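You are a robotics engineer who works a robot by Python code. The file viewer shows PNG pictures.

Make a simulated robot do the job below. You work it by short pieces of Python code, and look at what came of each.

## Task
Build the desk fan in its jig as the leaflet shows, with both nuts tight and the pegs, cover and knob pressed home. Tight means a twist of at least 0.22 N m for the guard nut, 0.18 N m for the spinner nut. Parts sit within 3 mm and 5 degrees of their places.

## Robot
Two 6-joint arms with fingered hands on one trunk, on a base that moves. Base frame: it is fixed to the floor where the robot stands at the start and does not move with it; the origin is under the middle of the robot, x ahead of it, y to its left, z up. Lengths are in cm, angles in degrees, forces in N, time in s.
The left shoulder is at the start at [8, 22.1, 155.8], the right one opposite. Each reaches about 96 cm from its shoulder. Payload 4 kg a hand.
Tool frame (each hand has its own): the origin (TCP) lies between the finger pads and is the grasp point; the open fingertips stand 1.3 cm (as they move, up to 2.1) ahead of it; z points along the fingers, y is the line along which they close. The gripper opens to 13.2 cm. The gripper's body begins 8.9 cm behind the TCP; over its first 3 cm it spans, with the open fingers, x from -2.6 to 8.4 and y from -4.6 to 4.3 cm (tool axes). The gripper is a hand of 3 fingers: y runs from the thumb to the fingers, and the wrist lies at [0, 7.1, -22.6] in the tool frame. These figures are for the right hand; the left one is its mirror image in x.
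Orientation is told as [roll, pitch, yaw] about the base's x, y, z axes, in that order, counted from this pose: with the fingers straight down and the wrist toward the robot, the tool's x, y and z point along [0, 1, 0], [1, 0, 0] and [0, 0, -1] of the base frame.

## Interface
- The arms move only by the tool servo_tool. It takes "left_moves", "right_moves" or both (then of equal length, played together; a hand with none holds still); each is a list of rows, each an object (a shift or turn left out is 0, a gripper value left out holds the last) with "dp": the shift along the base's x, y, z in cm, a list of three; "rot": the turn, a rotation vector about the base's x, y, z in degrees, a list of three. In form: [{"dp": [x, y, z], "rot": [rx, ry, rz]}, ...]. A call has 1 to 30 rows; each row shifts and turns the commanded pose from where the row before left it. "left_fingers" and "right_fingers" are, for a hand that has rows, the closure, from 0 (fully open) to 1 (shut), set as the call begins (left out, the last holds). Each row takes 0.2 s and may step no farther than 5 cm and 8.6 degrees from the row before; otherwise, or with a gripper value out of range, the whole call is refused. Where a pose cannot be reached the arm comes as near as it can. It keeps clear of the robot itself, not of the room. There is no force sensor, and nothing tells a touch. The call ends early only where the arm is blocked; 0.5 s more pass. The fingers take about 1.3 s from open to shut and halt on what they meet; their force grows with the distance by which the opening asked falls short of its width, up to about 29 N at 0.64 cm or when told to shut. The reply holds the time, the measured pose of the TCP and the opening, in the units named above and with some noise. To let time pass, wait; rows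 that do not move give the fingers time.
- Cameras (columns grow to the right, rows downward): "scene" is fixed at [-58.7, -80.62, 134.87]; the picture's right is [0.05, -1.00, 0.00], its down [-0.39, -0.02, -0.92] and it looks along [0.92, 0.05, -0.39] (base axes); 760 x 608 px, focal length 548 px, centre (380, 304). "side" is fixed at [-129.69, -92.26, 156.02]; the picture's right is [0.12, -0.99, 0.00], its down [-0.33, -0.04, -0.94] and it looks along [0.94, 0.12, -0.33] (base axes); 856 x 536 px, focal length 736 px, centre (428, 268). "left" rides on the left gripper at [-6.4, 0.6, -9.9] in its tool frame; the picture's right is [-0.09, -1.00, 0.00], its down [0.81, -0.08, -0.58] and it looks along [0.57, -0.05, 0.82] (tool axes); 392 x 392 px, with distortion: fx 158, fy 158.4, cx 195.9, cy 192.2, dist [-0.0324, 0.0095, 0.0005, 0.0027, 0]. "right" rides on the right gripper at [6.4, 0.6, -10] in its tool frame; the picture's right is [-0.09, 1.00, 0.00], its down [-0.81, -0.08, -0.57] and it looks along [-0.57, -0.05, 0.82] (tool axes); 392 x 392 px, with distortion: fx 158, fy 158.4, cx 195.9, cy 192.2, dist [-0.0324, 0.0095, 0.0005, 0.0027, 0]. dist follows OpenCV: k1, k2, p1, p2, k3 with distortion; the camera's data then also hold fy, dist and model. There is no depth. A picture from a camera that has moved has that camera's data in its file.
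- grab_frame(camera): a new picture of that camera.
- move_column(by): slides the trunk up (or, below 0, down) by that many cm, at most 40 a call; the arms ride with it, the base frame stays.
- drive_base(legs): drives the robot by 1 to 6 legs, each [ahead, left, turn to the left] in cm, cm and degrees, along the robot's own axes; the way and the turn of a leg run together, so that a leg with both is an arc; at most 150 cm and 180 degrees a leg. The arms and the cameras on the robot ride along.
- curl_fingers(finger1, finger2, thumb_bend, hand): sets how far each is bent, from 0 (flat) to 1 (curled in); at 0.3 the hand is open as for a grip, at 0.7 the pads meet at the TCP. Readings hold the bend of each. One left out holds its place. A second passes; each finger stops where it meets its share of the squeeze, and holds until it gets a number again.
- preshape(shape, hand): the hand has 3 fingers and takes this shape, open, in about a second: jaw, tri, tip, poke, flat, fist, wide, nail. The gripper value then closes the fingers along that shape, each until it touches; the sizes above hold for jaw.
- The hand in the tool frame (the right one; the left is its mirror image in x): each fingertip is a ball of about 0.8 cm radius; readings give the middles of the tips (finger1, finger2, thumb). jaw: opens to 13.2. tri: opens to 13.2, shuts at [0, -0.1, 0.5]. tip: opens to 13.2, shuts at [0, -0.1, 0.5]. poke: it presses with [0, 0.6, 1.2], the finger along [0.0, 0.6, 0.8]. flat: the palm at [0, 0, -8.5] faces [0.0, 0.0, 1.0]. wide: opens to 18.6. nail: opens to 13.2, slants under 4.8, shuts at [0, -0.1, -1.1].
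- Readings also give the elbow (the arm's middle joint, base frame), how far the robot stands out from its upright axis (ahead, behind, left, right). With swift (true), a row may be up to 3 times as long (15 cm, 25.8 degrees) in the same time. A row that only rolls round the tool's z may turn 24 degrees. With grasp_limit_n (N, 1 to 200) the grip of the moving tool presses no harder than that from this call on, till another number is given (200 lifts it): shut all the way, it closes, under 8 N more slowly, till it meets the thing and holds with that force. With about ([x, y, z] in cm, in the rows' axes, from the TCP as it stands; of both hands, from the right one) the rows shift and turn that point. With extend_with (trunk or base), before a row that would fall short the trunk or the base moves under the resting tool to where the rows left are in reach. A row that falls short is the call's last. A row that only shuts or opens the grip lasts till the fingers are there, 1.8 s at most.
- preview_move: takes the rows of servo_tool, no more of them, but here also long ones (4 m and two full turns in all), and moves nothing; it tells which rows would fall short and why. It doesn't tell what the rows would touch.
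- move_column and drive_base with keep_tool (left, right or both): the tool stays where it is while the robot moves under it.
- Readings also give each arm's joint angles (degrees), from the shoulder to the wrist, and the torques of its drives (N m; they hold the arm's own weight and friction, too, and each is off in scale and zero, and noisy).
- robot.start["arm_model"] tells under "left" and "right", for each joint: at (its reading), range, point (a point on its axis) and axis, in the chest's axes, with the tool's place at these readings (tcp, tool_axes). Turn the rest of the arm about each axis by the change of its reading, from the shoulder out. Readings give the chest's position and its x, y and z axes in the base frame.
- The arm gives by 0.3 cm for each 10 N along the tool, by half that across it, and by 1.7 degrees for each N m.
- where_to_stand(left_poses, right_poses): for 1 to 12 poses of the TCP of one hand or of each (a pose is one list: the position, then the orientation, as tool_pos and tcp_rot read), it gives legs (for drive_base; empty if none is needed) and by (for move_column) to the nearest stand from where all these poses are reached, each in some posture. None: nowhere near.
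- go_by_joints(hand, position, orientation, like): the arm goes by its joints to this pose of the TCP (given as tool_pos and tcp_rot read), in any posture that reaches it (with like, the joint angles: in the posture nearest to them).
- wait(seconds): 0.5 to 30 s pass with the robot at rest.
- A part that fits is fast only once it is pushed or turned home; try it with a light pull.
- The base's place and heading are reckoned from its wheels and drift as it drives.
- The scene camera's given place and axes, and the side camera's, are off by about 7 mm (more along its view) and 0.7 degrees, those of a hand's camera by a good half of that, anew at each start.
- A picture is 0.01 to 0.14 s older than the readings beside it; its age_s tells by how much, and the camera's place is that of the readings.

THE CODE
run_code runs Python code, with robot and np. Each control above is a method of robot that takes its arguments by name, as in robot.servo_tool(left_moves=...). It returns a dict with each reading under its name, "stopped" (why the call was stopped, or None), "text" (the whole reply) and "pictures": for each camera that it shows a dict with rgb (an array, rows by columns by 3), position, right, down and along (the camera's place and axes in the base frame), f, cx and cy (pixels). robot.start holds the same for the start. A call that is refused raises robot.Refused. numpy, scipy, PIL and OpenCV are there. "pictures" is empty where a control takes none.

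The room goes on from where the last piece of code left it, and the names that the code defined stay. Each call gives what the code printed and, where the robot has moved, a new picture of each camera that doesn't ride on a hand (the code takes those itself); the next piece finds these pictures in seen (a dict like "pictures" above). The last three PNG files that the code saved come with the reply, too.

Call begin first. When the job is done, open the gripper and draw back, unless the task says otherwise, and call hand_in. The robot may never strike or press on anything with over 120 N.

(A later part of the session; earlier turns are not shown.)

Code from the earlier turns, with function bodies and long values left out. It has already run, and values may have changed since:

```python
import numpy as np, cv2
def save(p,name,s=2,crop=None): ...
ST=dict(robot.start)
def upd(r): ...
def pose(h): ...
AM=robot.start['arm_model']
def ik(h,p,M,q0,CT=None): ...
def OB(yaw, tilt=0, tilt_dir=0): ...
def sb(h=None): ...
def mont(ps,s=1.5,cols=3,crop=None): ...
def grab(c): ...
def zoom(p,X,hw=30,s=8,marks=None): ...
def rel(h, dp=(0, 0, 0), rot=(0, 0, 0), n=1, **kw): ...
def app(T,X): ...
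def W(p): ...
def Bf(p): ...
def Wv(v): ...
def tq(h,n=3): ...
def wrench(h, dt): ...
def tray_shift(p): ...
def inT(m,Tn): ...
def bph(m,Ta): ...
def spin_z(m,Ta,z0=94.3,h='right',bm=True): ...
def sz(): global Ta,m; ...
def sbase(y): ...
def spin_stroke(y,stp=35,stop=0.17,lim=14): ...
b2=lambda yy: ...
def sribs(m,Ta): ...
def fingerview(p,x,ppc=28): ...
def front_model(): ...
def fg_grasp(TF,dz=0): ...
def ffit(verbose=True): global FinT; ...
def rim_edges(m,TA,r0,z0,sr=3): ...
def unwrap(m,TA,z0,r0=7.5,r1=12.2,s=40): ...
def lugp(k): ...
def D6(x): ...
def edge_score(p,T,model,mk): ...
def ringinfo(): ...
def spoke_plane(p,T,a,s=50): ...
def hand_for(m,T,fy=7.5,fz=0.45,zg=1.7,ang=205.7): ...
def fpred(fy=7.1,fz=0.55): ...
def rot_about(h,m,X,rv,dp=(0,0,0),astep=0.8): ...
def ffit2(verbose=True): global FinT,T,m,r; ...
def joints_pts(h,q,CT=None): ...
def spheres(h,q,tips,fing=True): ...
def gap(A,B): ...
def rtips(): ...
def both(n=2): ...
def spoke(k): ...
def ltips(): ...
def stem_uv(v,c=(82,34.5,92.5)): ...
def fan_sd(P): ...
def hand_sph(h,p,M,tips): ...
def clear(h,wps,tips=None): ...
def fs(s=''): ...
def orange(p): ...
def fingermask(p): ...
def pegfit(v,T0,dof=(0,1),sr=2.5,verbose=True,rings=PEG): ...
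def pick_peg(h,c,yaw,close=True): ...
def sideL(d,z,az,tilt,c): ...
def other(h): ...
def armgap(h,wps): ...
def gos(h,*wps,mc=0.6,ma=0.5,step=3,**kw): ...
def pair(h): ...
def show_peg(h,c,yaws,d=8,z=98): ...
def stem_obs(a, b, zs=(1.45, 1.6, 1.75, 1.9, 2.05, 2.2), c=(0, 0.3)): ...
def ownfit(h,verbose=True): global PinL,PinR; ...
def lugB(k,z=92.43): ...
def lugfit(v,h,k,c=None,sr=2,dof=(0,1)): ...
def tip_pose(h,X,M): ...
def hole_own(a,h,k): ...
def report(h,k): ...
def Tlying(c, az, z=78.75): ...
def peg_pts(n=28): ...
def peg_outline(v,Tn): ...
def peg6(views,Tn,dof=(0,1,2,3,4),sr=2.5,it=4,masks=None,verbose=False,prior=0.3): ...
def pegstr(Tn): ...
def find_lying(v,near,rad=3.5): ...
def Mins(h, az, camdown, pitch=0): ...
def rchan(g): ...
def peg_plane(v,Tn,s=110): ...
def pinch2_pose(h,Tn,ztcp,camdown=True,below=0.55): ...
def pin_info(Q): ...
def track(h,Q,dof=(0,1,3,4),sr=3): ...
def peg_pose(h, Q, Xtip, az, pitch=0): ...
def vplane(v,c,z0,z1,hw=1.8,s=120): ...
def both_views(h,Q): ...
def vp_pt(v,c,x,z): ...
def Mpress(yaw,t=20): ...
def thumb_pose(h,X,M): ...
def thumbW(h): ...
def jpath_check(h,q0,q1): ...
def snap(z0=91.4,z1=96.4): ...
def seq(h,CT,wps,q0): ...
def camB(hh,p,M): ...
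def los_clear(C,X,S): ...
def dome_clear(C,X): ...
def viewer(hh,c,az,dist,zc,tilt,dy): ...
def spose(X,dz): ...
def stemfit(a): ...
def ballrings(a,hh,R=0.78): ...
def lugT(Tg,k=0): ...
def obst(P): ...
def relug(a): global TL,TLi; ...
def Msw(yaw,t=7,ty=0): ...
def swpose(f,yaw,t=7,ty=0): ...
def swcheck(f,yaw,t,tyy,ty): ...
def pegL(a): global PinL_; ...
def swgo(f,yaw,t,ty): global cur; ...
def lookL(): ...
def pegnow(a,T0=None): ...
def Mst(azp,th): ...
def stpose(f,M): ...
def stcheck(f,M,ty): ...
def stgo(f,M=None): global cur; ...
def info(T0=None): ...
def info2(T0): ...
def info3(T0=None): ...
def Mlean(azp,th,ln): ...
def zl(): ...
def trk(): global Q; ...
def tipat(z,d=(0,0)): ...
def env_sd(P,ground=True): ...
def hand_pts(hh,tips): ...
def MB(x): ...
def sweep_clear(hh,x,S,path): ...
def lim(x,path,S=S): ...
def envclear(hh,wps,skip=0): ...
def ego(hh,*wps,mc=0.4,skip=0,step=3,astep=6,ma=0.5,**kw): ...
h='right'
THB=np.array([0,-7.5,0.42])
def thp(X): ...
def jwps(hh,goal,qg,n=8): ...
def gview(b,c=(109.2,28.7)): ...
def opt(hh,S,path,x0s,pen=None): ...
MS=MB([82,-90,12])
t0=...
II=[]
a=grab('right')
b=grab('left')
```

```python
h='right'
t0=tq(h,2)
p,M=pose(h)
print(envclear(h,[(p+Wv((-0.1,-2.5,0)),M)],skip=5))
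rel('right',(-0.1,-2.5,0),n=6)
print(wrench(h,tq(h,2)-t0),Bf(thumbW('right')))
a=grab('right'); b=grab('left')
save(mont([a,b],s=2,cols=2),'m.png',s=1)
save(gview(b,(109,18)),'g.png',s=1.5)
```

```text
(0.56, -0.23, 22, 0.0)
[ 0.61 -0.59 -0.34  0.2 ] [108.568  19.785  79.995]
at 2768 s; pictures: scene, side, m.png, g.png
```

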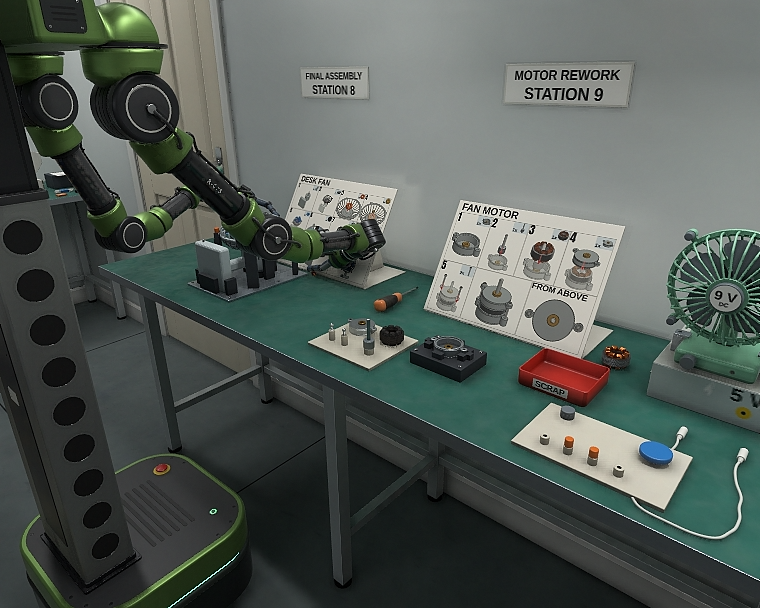

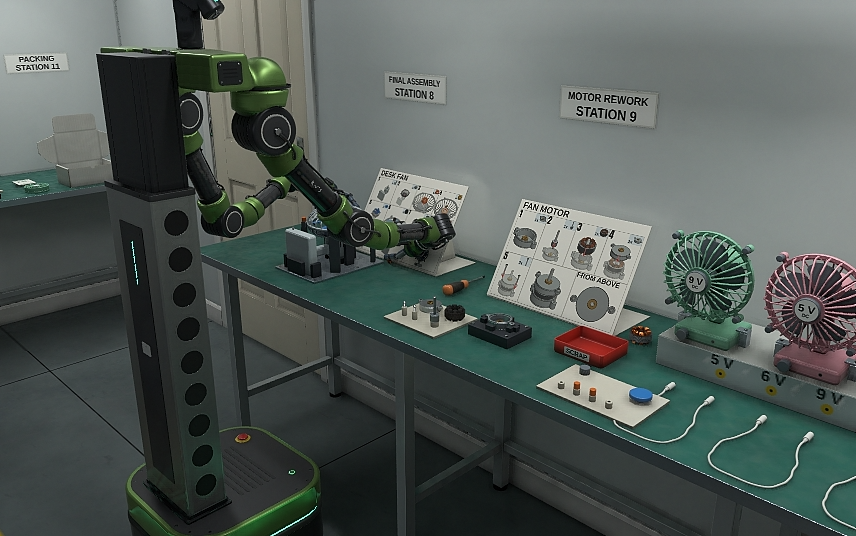

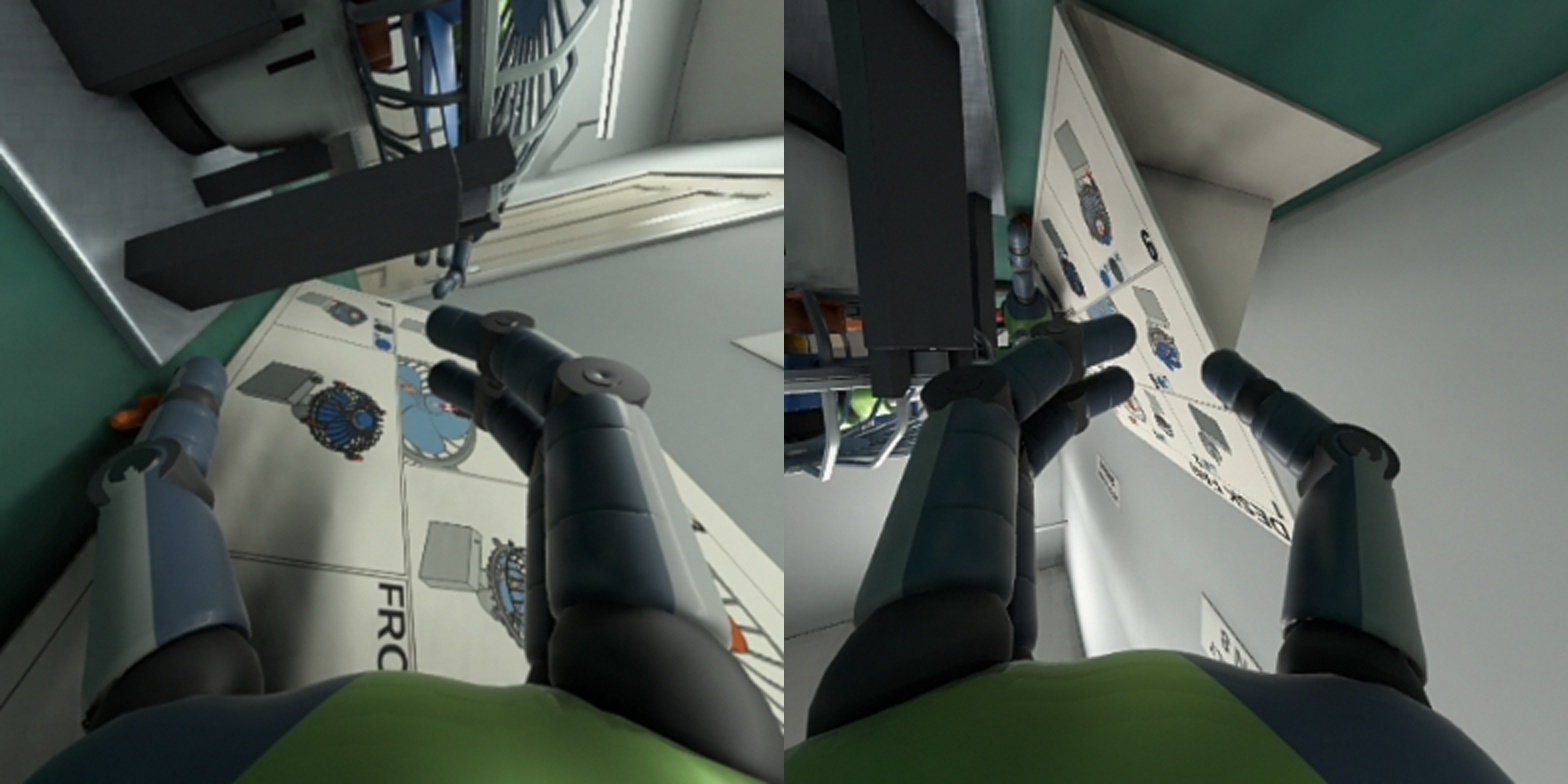

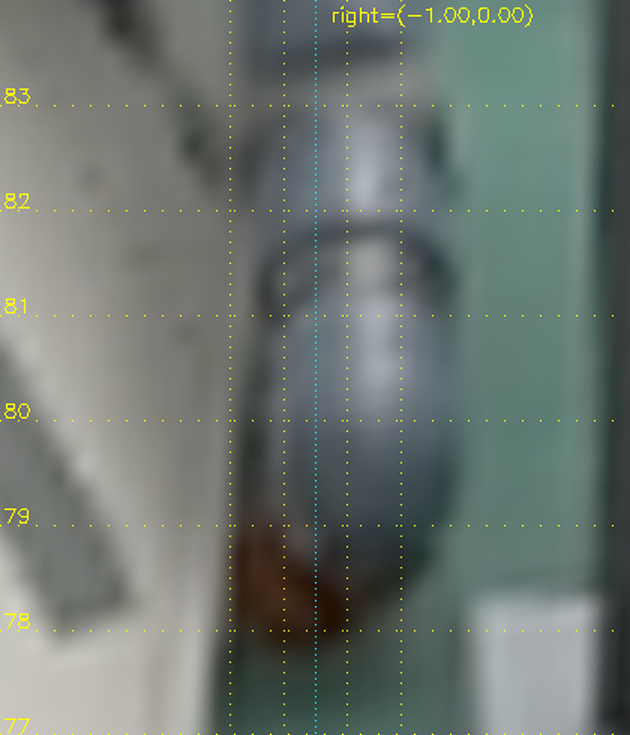

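```python
X0=Bf(thumbW('right'))
for x in ([82,-90,12],[76,-88,12],[70,-86,12],[64,-84,12],[58,-84,12]):
    M_=MB(x)
    print(x,envclear(h,[(W(X0+[-0.6,0,1.0])-MS@THB,MS),(W(X0+[-0.6,0,1.5])-M_@THB,M_)],skip=5),envclear(h,[(W(X0+[-3,0,1.0])-MS@THB,MS),(W([109.6,18,80.2])-M_@THB,M_)],skip=5))
```

```text
[82, -90, 12] (1.23, 0.94, 19, 0.0) (-0.12, -0.91, 17, 0.0)
[76, -88, 12] (1.23, 0.94, 19, 0.0) (0.36, 0.92, 17, 0.0)
[70, -86, 12] (1.23, 0.94, 19, 0.0) (0.57, 2.67, 17, 0.0)
[64, -84, 12] (1.23, 0.94, 19, 0.0) (0.57, 3.05, 17, 0.0)
[58, -84, 12] (1.23, 0.94, 19, 0.0) (0.57, 3.05, 17, 0.0)
at 2768 s; pictures: none, as the robot has not moved
```

```python
rel('right',(-0.3,0,1.0),n=3)
MS=MB([64,-84,12])
ego(h,thp(X0+[-0.6,0,1.8]),skip=5,step=1.5,astep=4)
a=grab('right'); b=grab('left')
save(mont([a,b],s=2,cols=2),'m.png',s=1)
save(gview(b,(109,18)),'g.png',s=1.5)
```

```text
hand 1.88 arm 6.56 margin 24 err 0.00 gap 18.7
at 2771 s; pictures: scene, side, m.png, g.png
```

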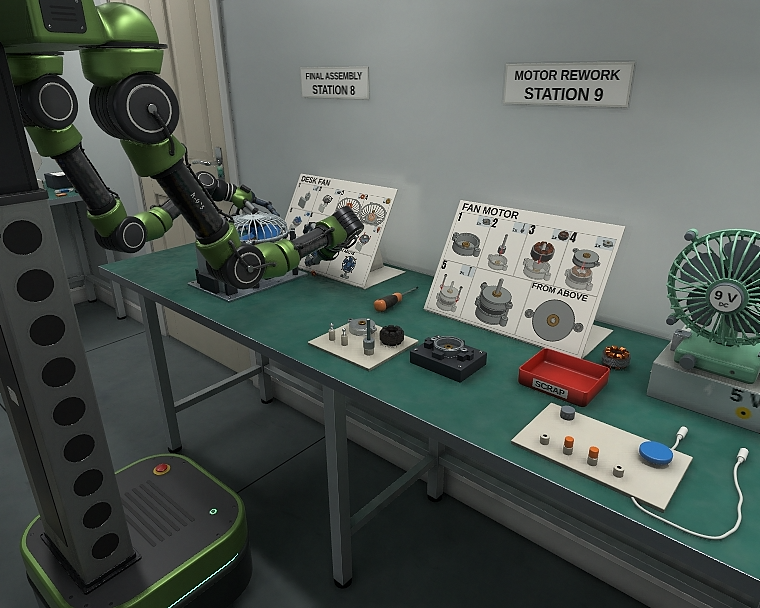

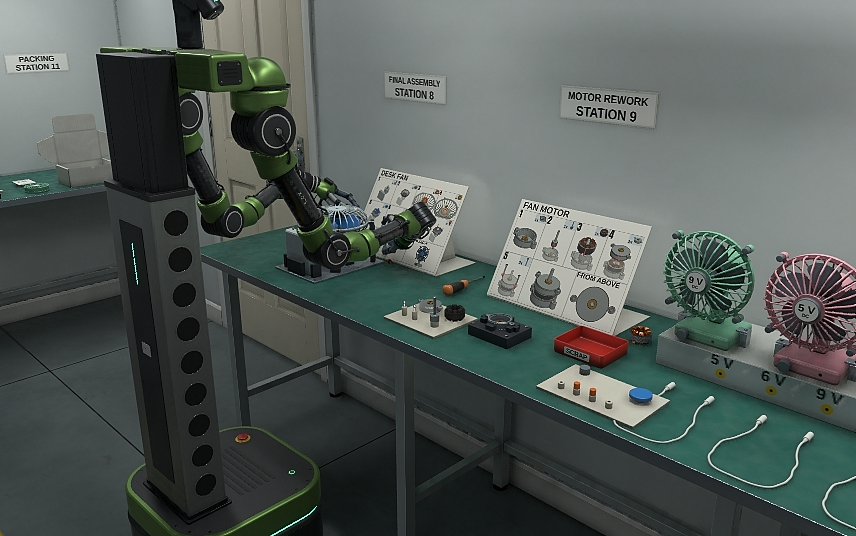

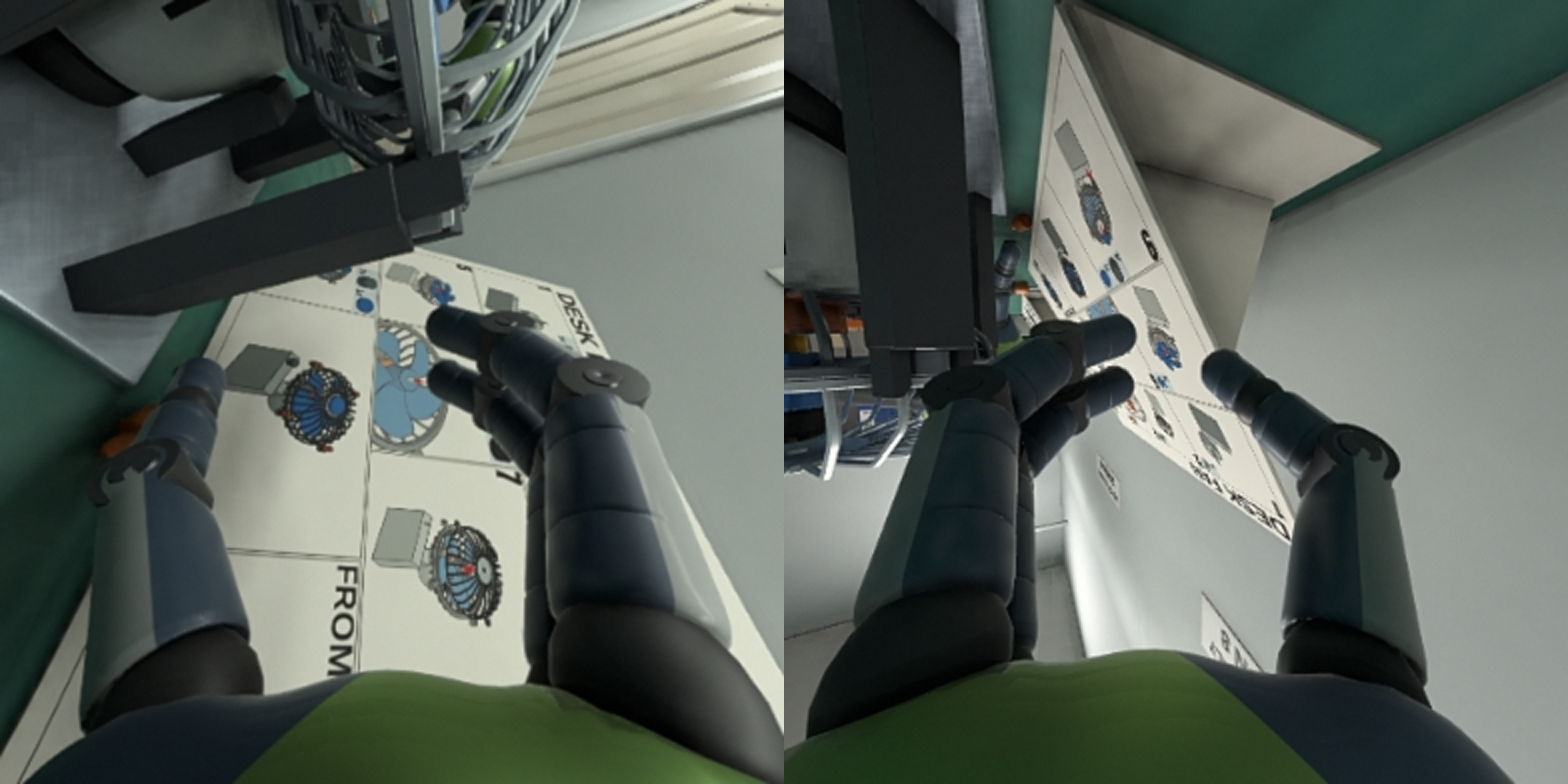

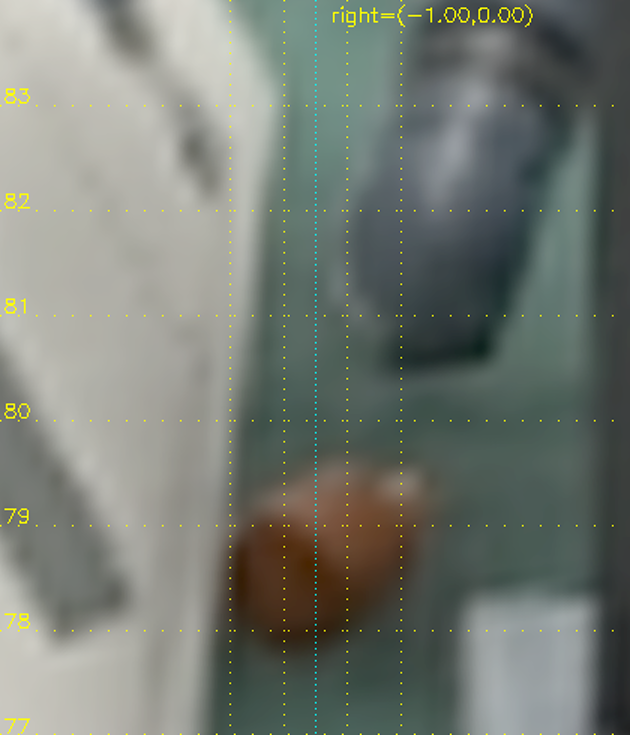

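```python
rel('right',(-1.5,-2.5,1.0),n=3)
a=grab('right'); b=grab('left')
Tp=peg6([b],Tlying((108.9,18.0),240,78.85),dof=(0,2,4),sr=3,it=5,verbose=True)
save(np.hstack([zoom(a,Tp[:3,3],hw=30,s=8,marks=app(Tp,peg_outline(a,Tp)[:,:3]) if False else None),zoom(b,Tp[:3,3],hw=30,s=8)]),'g.png',s=1)
```

```text
peg head centre [109.02  17.97  78.85] stem az -117.8 el 0.0 n 45 med 0.41
at 2772 s; pictures: scene, side, g.png
```

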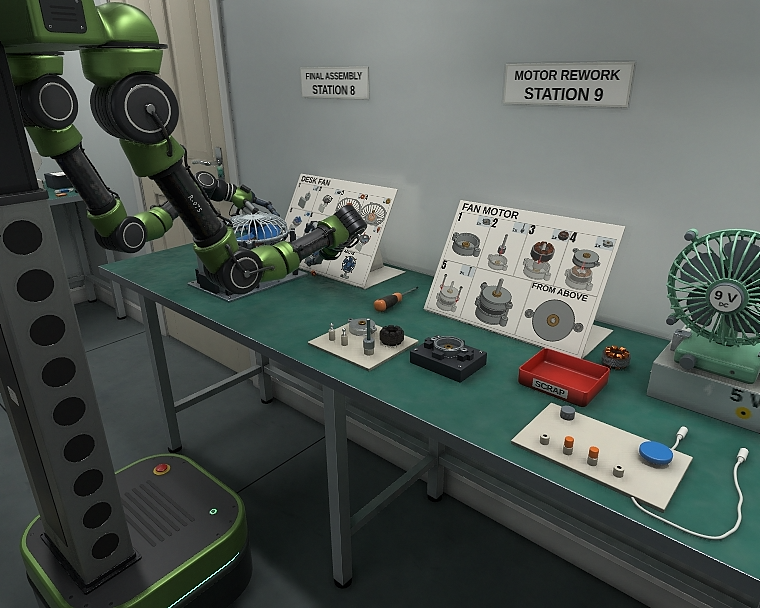

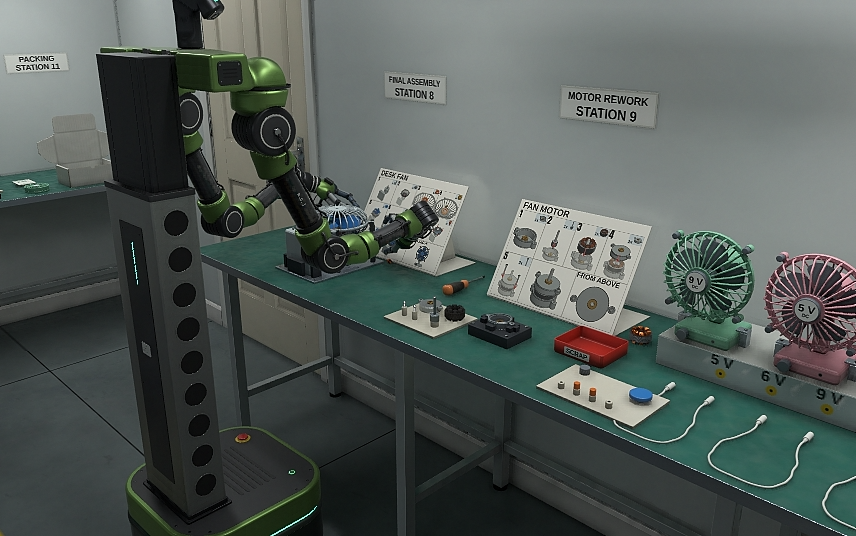

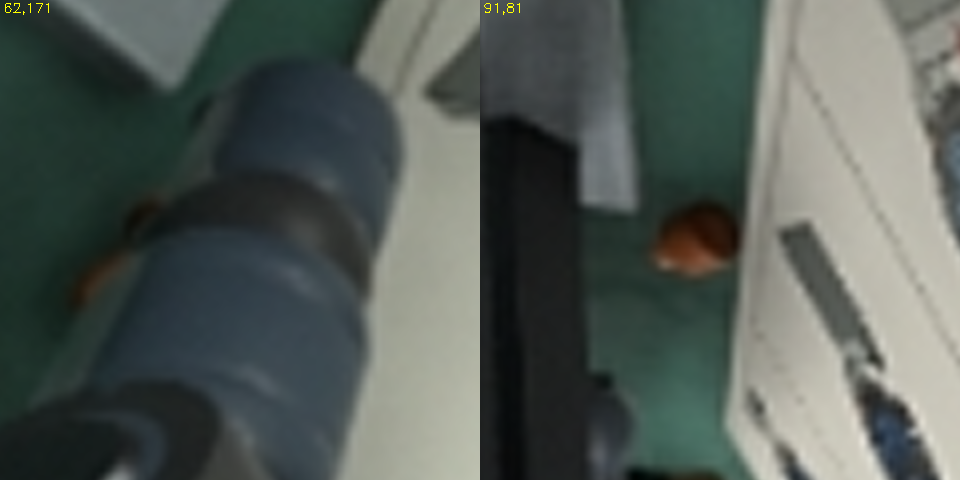

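```python
Xt=np.array([109.8,19.4,81.0])
ego(h,thp(Xt+[-0.5,-0.5,1.0]),thp(Xt),skip=5,step=1.5,astep=4,mc=0.3)
t0=tq(h,3);print(Bf(thumbW(h)))
for i in range(5):
    rel(h,(0,0,-0.25),n=1)
    w_=wrench(h,tq(h,2)-t0);print(w_,Bf(thumbW(h)))
    if w_[2]>1.0 or Bf(thumbW(h))[2]<80.05: break
a=grab('right'); b=grab('left')
save(np.hstack([zoom(a,Tp[:3,3],hw=30,s=8),zoom(b,Tp[:3,3],hw=30,s=8)]),'m.png',s=1)
save(gview(b,(109,18)),'g.png',s=1.5)
```

```text
hand 1.64 arm 4.57 margin 24 err 0.00 gap 18.9
[109.652  19.39   81.048]
[ 0.43 -0.47  0.    0.21] [109.666  19.387  80.828]
[ 0.75 -0.64 -0.04  0.23] [109.7    19.349  80.537]
[ 0.38 -0.11 -0.05  0.12] [109.561  19.219  80.328]
[ 0.67 -0.56  1.61  0.13] [109.798  19.432  80.135]
at 2781 s; pictures: scene, side, m.png, g.png
```

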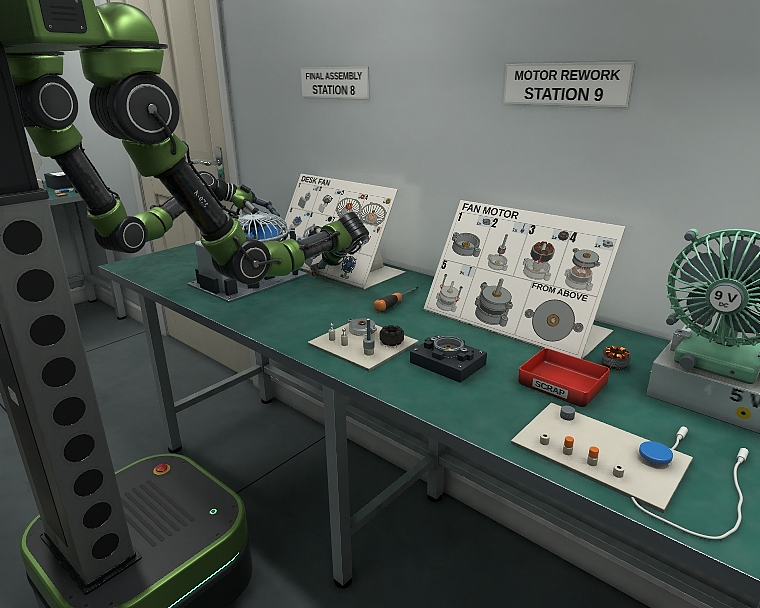

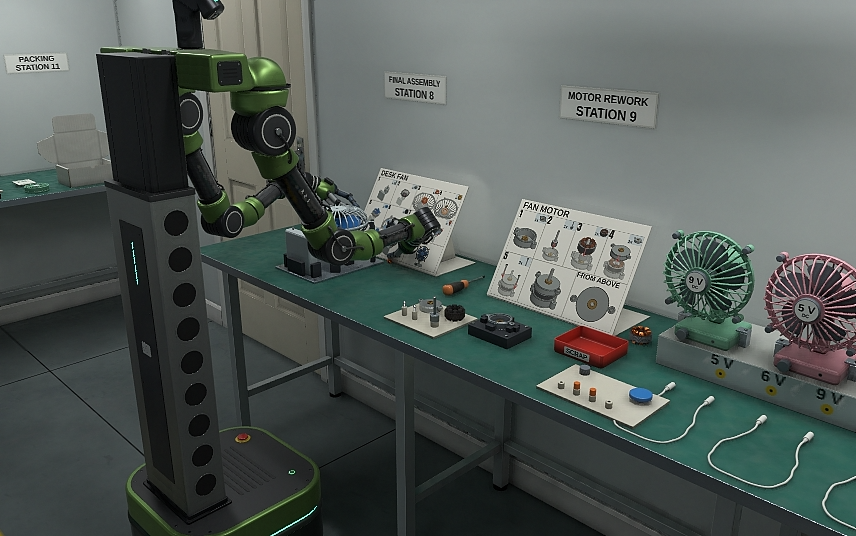

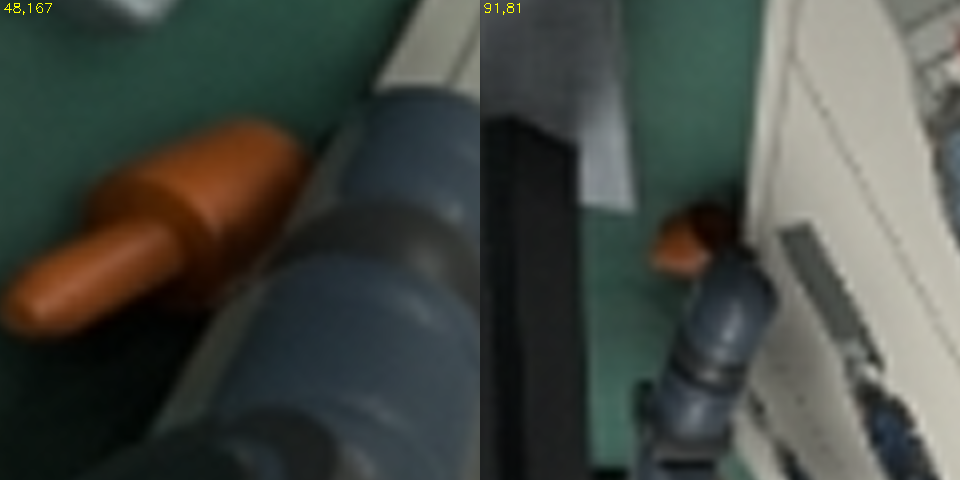

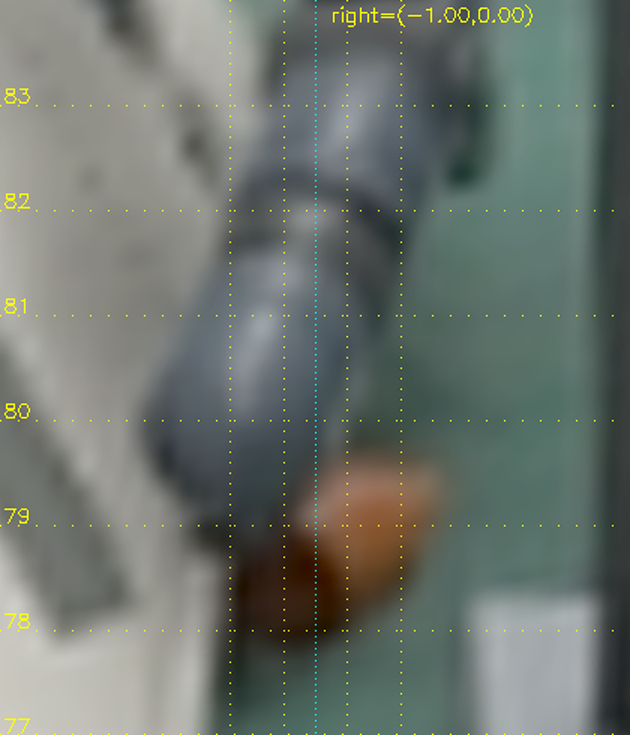

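```python
rel(h,(-1.5,-2.0,0),n=7)
print(wrench(h,tq(h,2)-t0),Bf(thumbW(h)))
a=grab('right'); b=grab('left')
Xc=W([107.5,16,78.85])
save(np.hstack([zoom(a,Xc,hw=40,s=6),zoom(b,Xc,hw=40,s=6)]),'m.png',s=1)
```

```text
[ 0.45 -0.55  0.53  0.1 ] [108.358  17.276  80.183]
at 2784 s; pictures: scene, side, m.png
```

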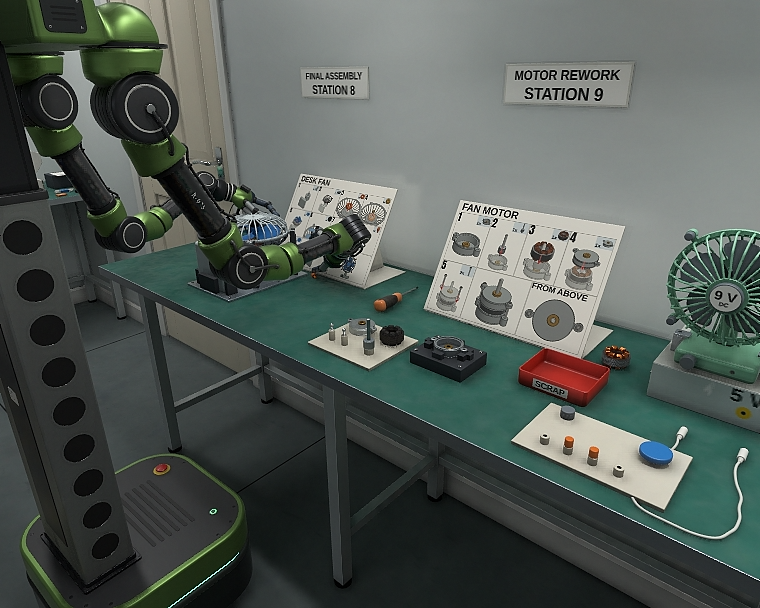

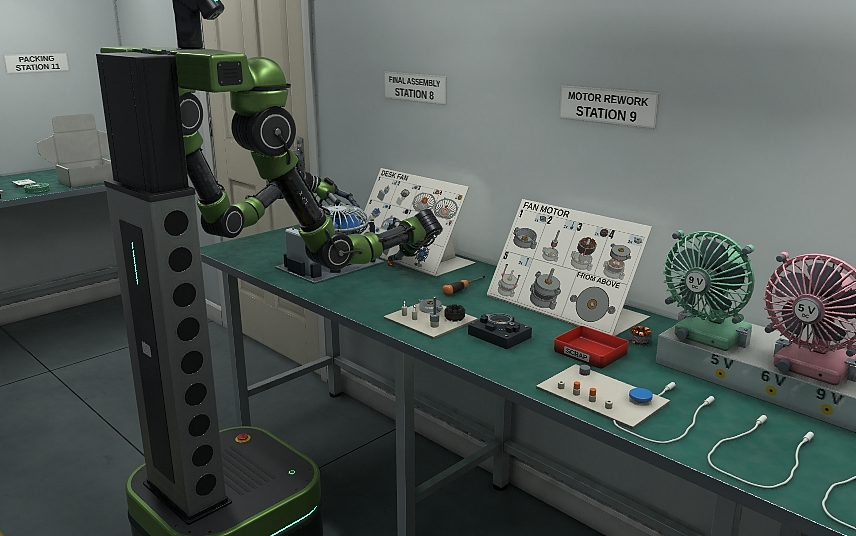

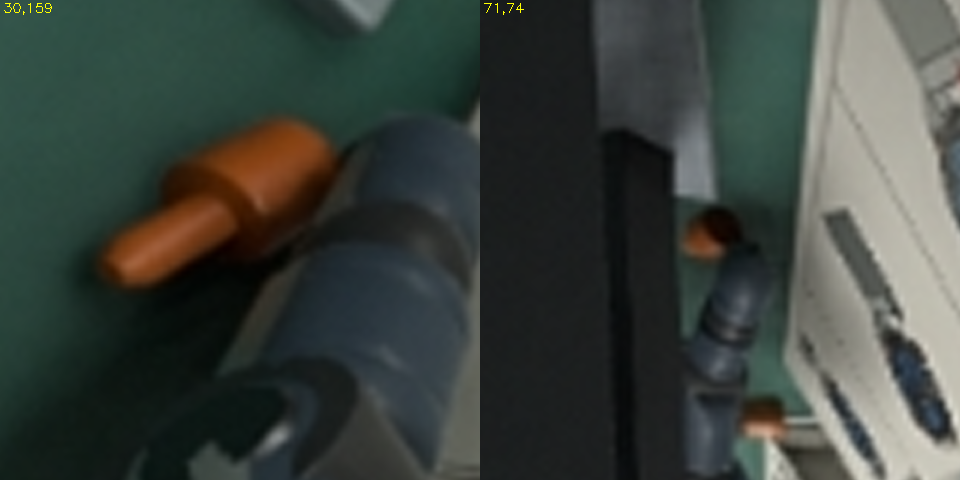

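```python
rel(h,(0,0,-0.15),n=1)
print(wrench(h,tq(h,2)-t0),Bf(thumbW(h)))
rel(h,(-2.0,-2.8,0),n=8)
print(wrench(h,tq(h,2)-t0),Bf(thumbW(h)))
a=grab('right'); b=grab('left')
Xc=W([105.5,13.5,78.85])
save(np.hstack([zoom(a,Xc,hw=40,s=6),zoom(b,Xc,hw=40,s=6)]),'m.png',s=1)
```

```text
[ 0.46 -0.2   2.14  0.13] [108.316  17.333  80.09 ]
[ 0.62 -1.02  3.71  0.11] [106.274  14.598  80.32 ]
at 2789 s; pictures: scene, side, m.png
```

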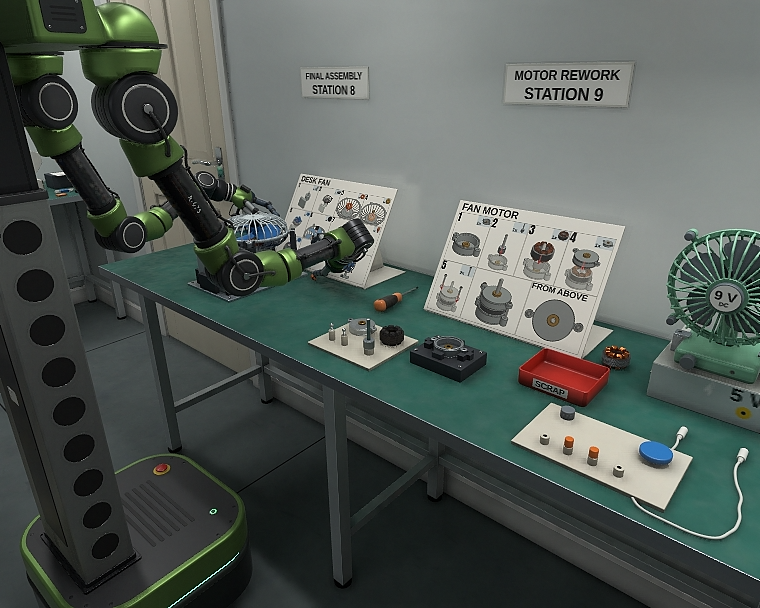

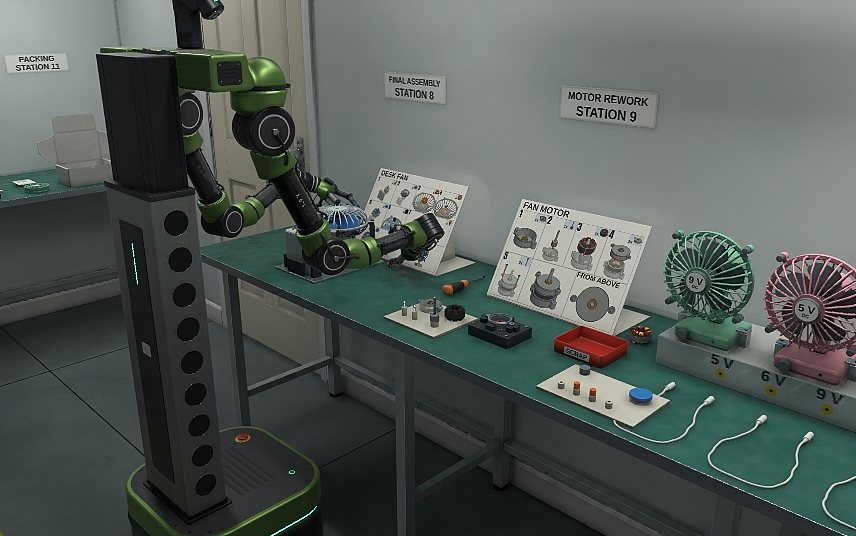

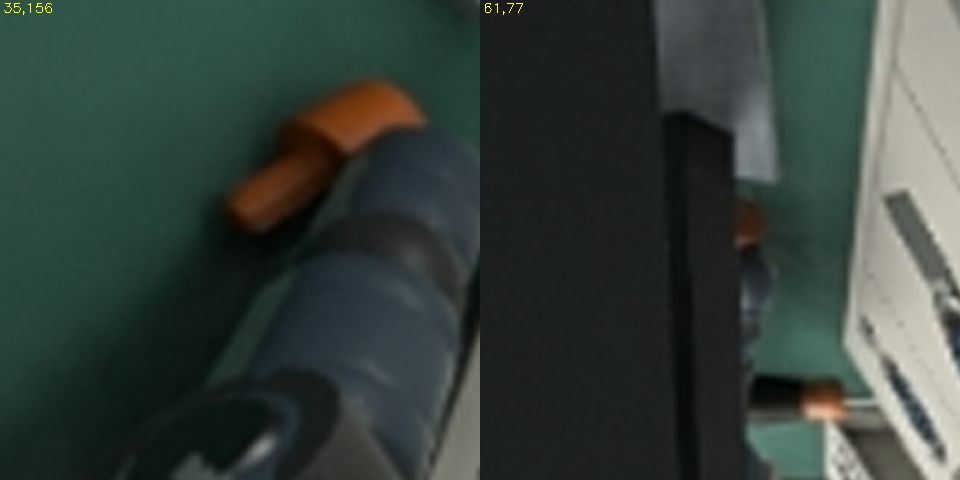

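```python
rel(h,(0,0,0.6),n=4)
rel(h,(0.6,-1.5,1.5),n=3)
a=grab('right'); b=grab('left')
Xc=W([106,14.5,78.85])
save(np.hstack([zoom(a,Xc,hw=40,s=6),zoom(b,Xc,hw=40,s=6)]),'m.png',s=1)
Tp=find_lying(a,(106,14.5))
```

```text
peg head centre [106.15  15.85  78.75] stem az -112.9 el 0.0 n 55 med 0.26
at 2791 s; pictures: scene, side, m.png
```

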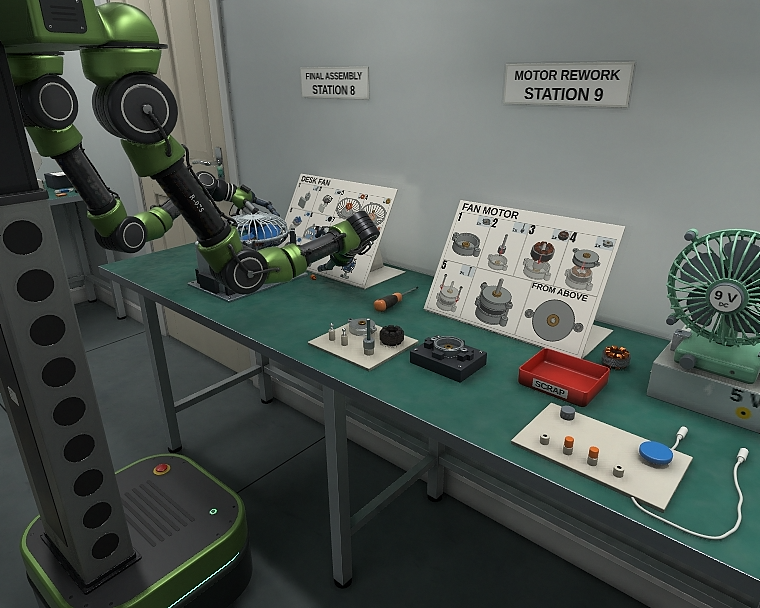

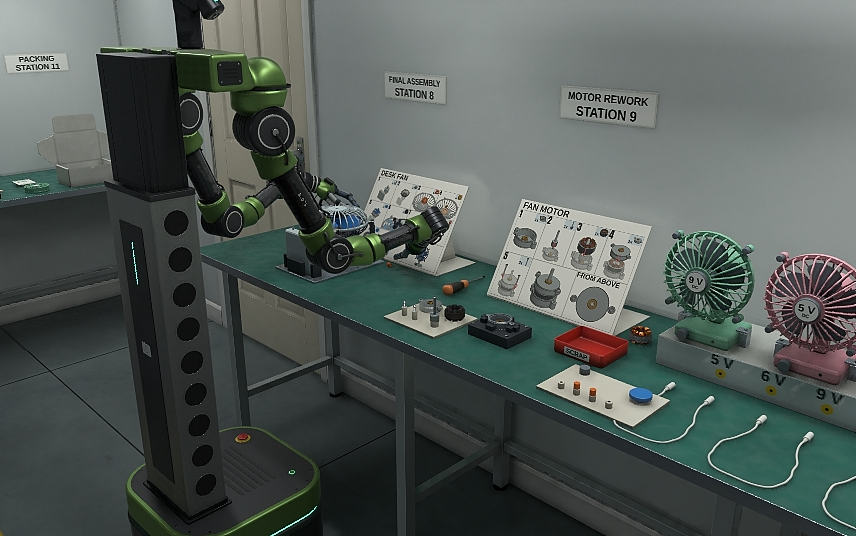

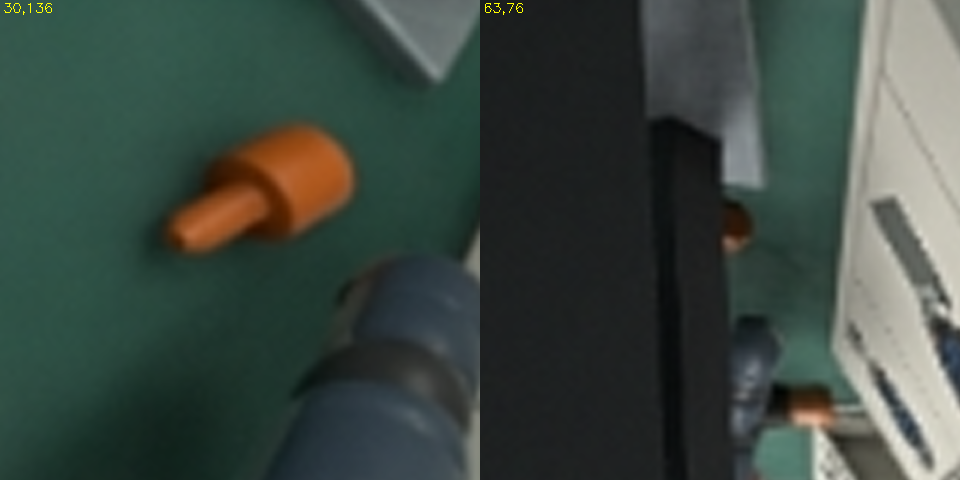

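```python
c=Bf(app(Tp,np.array([[0,0,-0.635]]))[0]);d_=np.array([np.cos(np.radians(64)),np.sin(np.radians(64)),0])
Xt=np.array([c[0],c[1],81.0])+2.0*d_+[-0.1,0,0]
ego(h,thp(Xt+[0,0,1.0]),thp(Xt),skip=5,step=1.5,astep=4,mc=0.3)
t0=tq(h,3);print(Bf(thumbW(h)))
for i in range(7):
    rel(h,(0,0,-0.22),n=1)
    w_=wrench(h,tq(h,2)-t0);print(w_,Bf(thumbW(h)))
    if w_[2]>0.8 or Bf(thumbW(h))[2]<79.8: break
a=grab('right');z0=zoom(a,W(c),hw=40,s=6)
rel(h,-3*d_,n=7)
print(wrench(h,tq(h,2)-t0),Bf(thumbW(h)))
a=grab('right')
save(np.hstack([z0,zoom(a,W(c-3*d_),hw=40,s=6)]),'m.png',s=1)
```

```text
hand 2.63 arm 7.05 margin 20 err 0.00 gap 21.0
[107.247  17.82   81.078]
[ 0.02  0.65 -0.02 -0.05] [107.204  17.645  80.867]
[-0.2  -0.34  0.1  -0.06] [107.15   17.581  80.637]
[-0.52 -0.02  0.24 -0.13] [107.171  17.771  80.367]
[ 0.56  0.6  -0.5   0.02] [107.199  17.54   80.198]
[-0.28 -0.27  0.29 -0.03] [107.167  17.594  80.028]
[0.93 0.37 1.06 0.1 ] [107.191  17.521  79.889]
[ 0.2  -0.76  0.62  0.07] [105.823  15.044  79.925]
at 2807 s; pictures: scene, side, m.png
```

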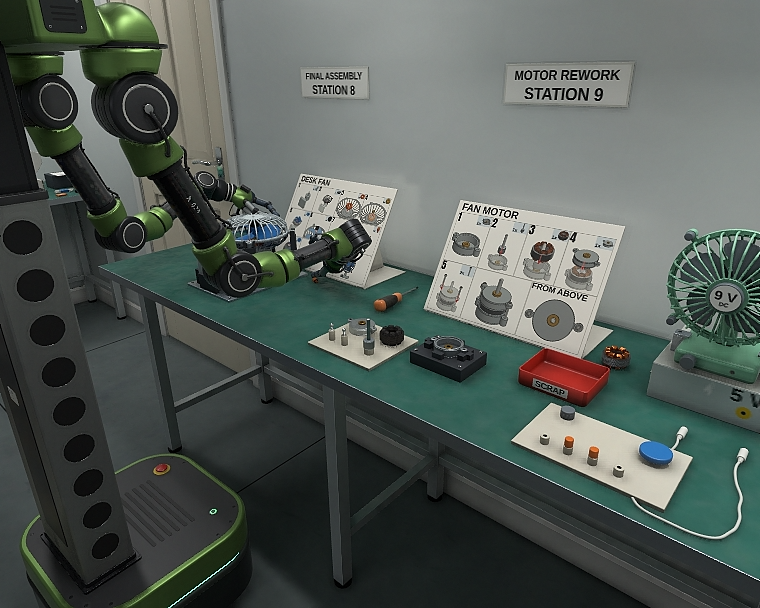

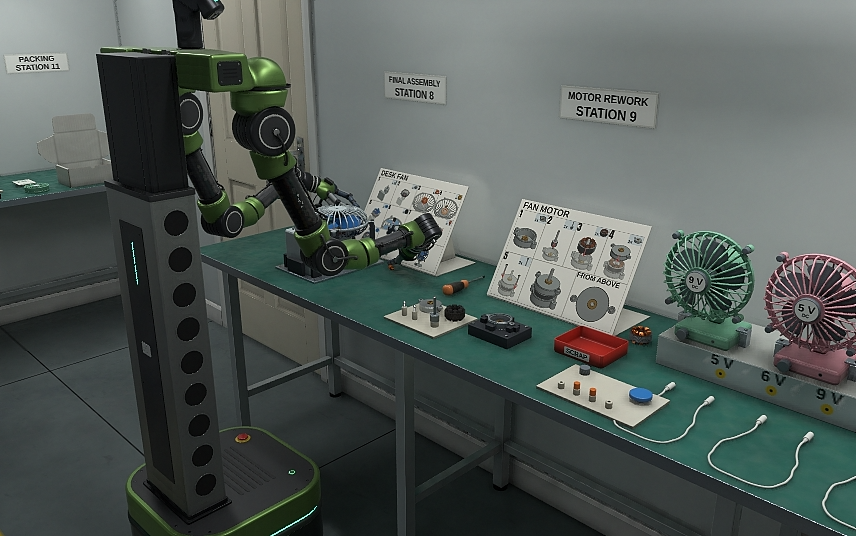

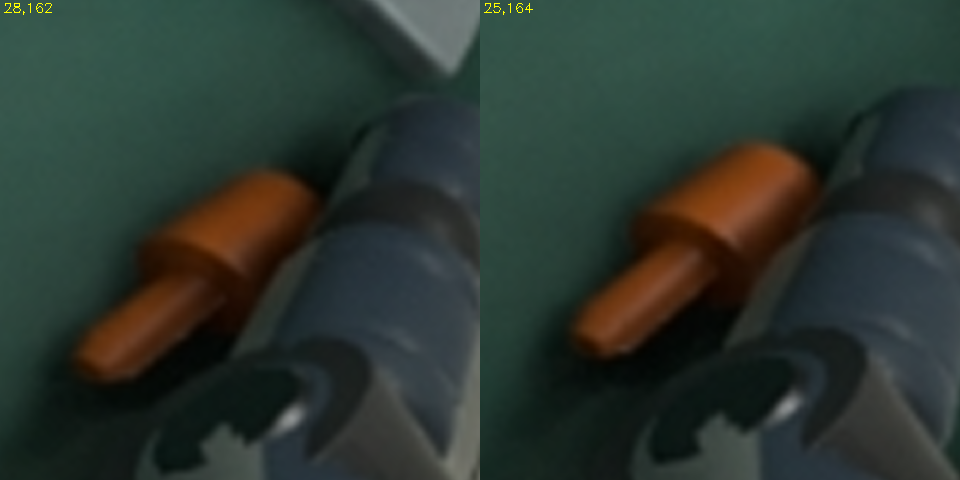

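```python
p,M=pose(h)
dd=np.array([-3.8,-6.0,0])
print(envclear(h,[(p+Wv(dd),M)],skip=5))
rel(h,dd,n=16)
print(wrench(h,tq(h,2)-t0),Bf(thumbW(h)))
a=grab('right');c2=c-3*d_+dd;z0=zoom(a,W(c2),hw=40,s=6)
rel(h,(0,0,0.6),n=3);rel(h,(1.0,-1.5,2.0),n=3)
a=grab('right')
Tp=find_lying(a,c2[:2])
save(np.hstack([z0,zoom(a,W(c2),hw=40,s=6)]),'m.png',s=1)
sb()
```

```text
(1.53, 8.01, 15, 0.0)
[ 0.55 -0.9   0.78  0.05] [101.992   8.895  79.755]
peg head centre [100.8    9.3   78.75] stem az -159.2 el 0.0 n 61 med 0.16
left t 2813.5 B [113.883  42.454  91.667] rpy [  61.1      4.5   -157.517] open 2.71 q [  15.2   17.2   90.7   47.4  -52.  -160.8]
right t 2813.5 B [104.088   7.322  89.907] rpy [ 56.7   -80.6    15.183] open 8.22 q [  17.7   16.1   86.8   46.7 -103.8  -74.6]
at 2814 s; pictures: scene, side, m.png
```

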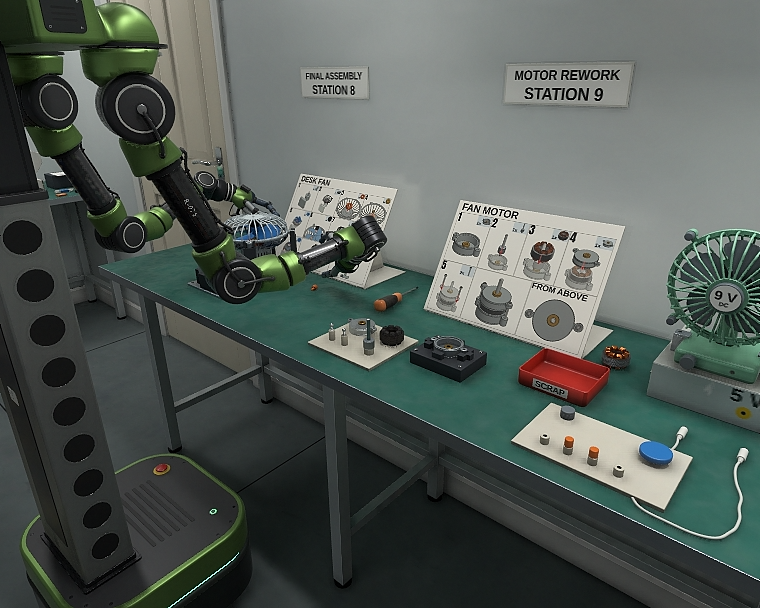

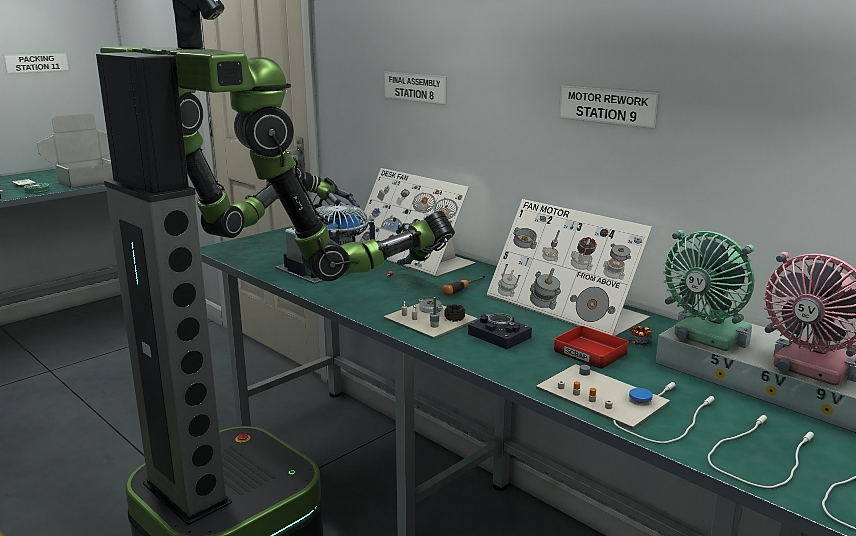

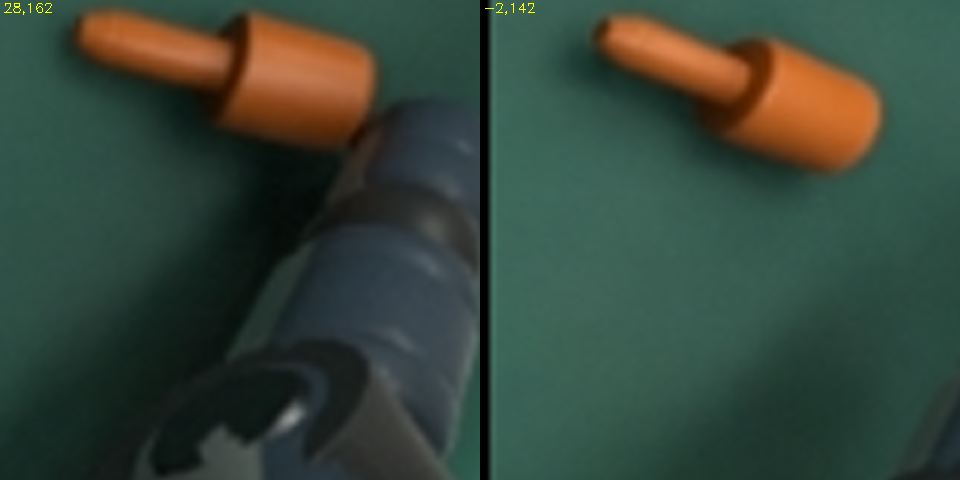

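```python
TpA=Tp.copy()
for hh in ('left','right'):
    p,M=pose(hh);print(hh,envclear(hh,[(p+[0,0,14],M)]))
upd(robot.move_column(by=14))
sb();print(ST['chest position'])
gR=(W([96,8,103]),OB(115));gL=(W([98,48,107]),OB(-130))
for hh,g in(('right',gR),('left',gL)):
    q0=np.array(ST[hh+'_joint angles'])
    for qg in ([15,17,0,70,0,-70,-115*(1 if hh=='right' else -1)],[15,17,0,70,0,-70,115*(1 if hh=='right' else -1)],q0):
        print(hh,ik(hh,*g,qg))
print(AM['right']['range'],AM['left']['range'])
```

```text
left (2.17, 8.66, 15, 0.0)
right (5.02, 11.72, -2, 0.0)
left t 2815.7 B [113.78   42.39  105.557] rpy [  60.9      4.6   -157.617] open 2.71 q [  15.1   17.1   90.7   47.4  -51.9 -160.9]
right t 2815.7 B [103.884   7.237 103.747] rpy [ 57.    -80.7    14.883] open 8.22 q [  17.7   16.    86.8   46.7 -103.8  -74.6]
[49.97, -9.26, 143.99]
right (array([ -18.197,   14.821,    0.   ,  110.691,  -43.668, -112.614, -118.946]), np.float64(2.7506224736264515e-14), np.float64(2.3863174776191016))
right (array([ -18.197,   14.821,    0.   ,  110.691,  -43.668, -112.614,  241.054]), np.float64(3.018051747151336e-14), np.float64(-69.05388845300877))
right (array([ -18.197,   14.821,    0.   ,  110.691,  -43.668, -112.614, -118.946]), np.float64(3.645065753392647e-14), np.float64(2.38631747761913))
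left (array([  -3.403,   16.065,    0.   ,  116.833,  -32.136, -103.967,  217.208]), np.float64(6.809160293943536e-13), np.float64(-45.20845662733174))
left (array([  -3.403,   16.065,    0.   ,  116.833,  -32.136, -103.967, -142.792]), np.float64(6.119591958211533e-13), np.float64(11.033415465419495))
left (array([  -3.403,   16.065,    0.   ,  116.833,  -32.136, -103.967, -142.792]), np.float64(8.444330664593038e-14), np.float64(11.033415465420163))
[[-107.0, 107.0], [-66.0, 124.0], [0.0, 0.0], [2.0, 147.0], [-164.0, 164.0], [-115.0, 115.0], [-172.0, 172.0]] [[-107.0, 107.0], [-66.0, 124.0], [0.0, 0.0], [2.0, 147.0], [-164.0, 164.0], [-115.0, 115.0], [-172.0, 172.0]]
at 2816 s; pictures: scene, side
```

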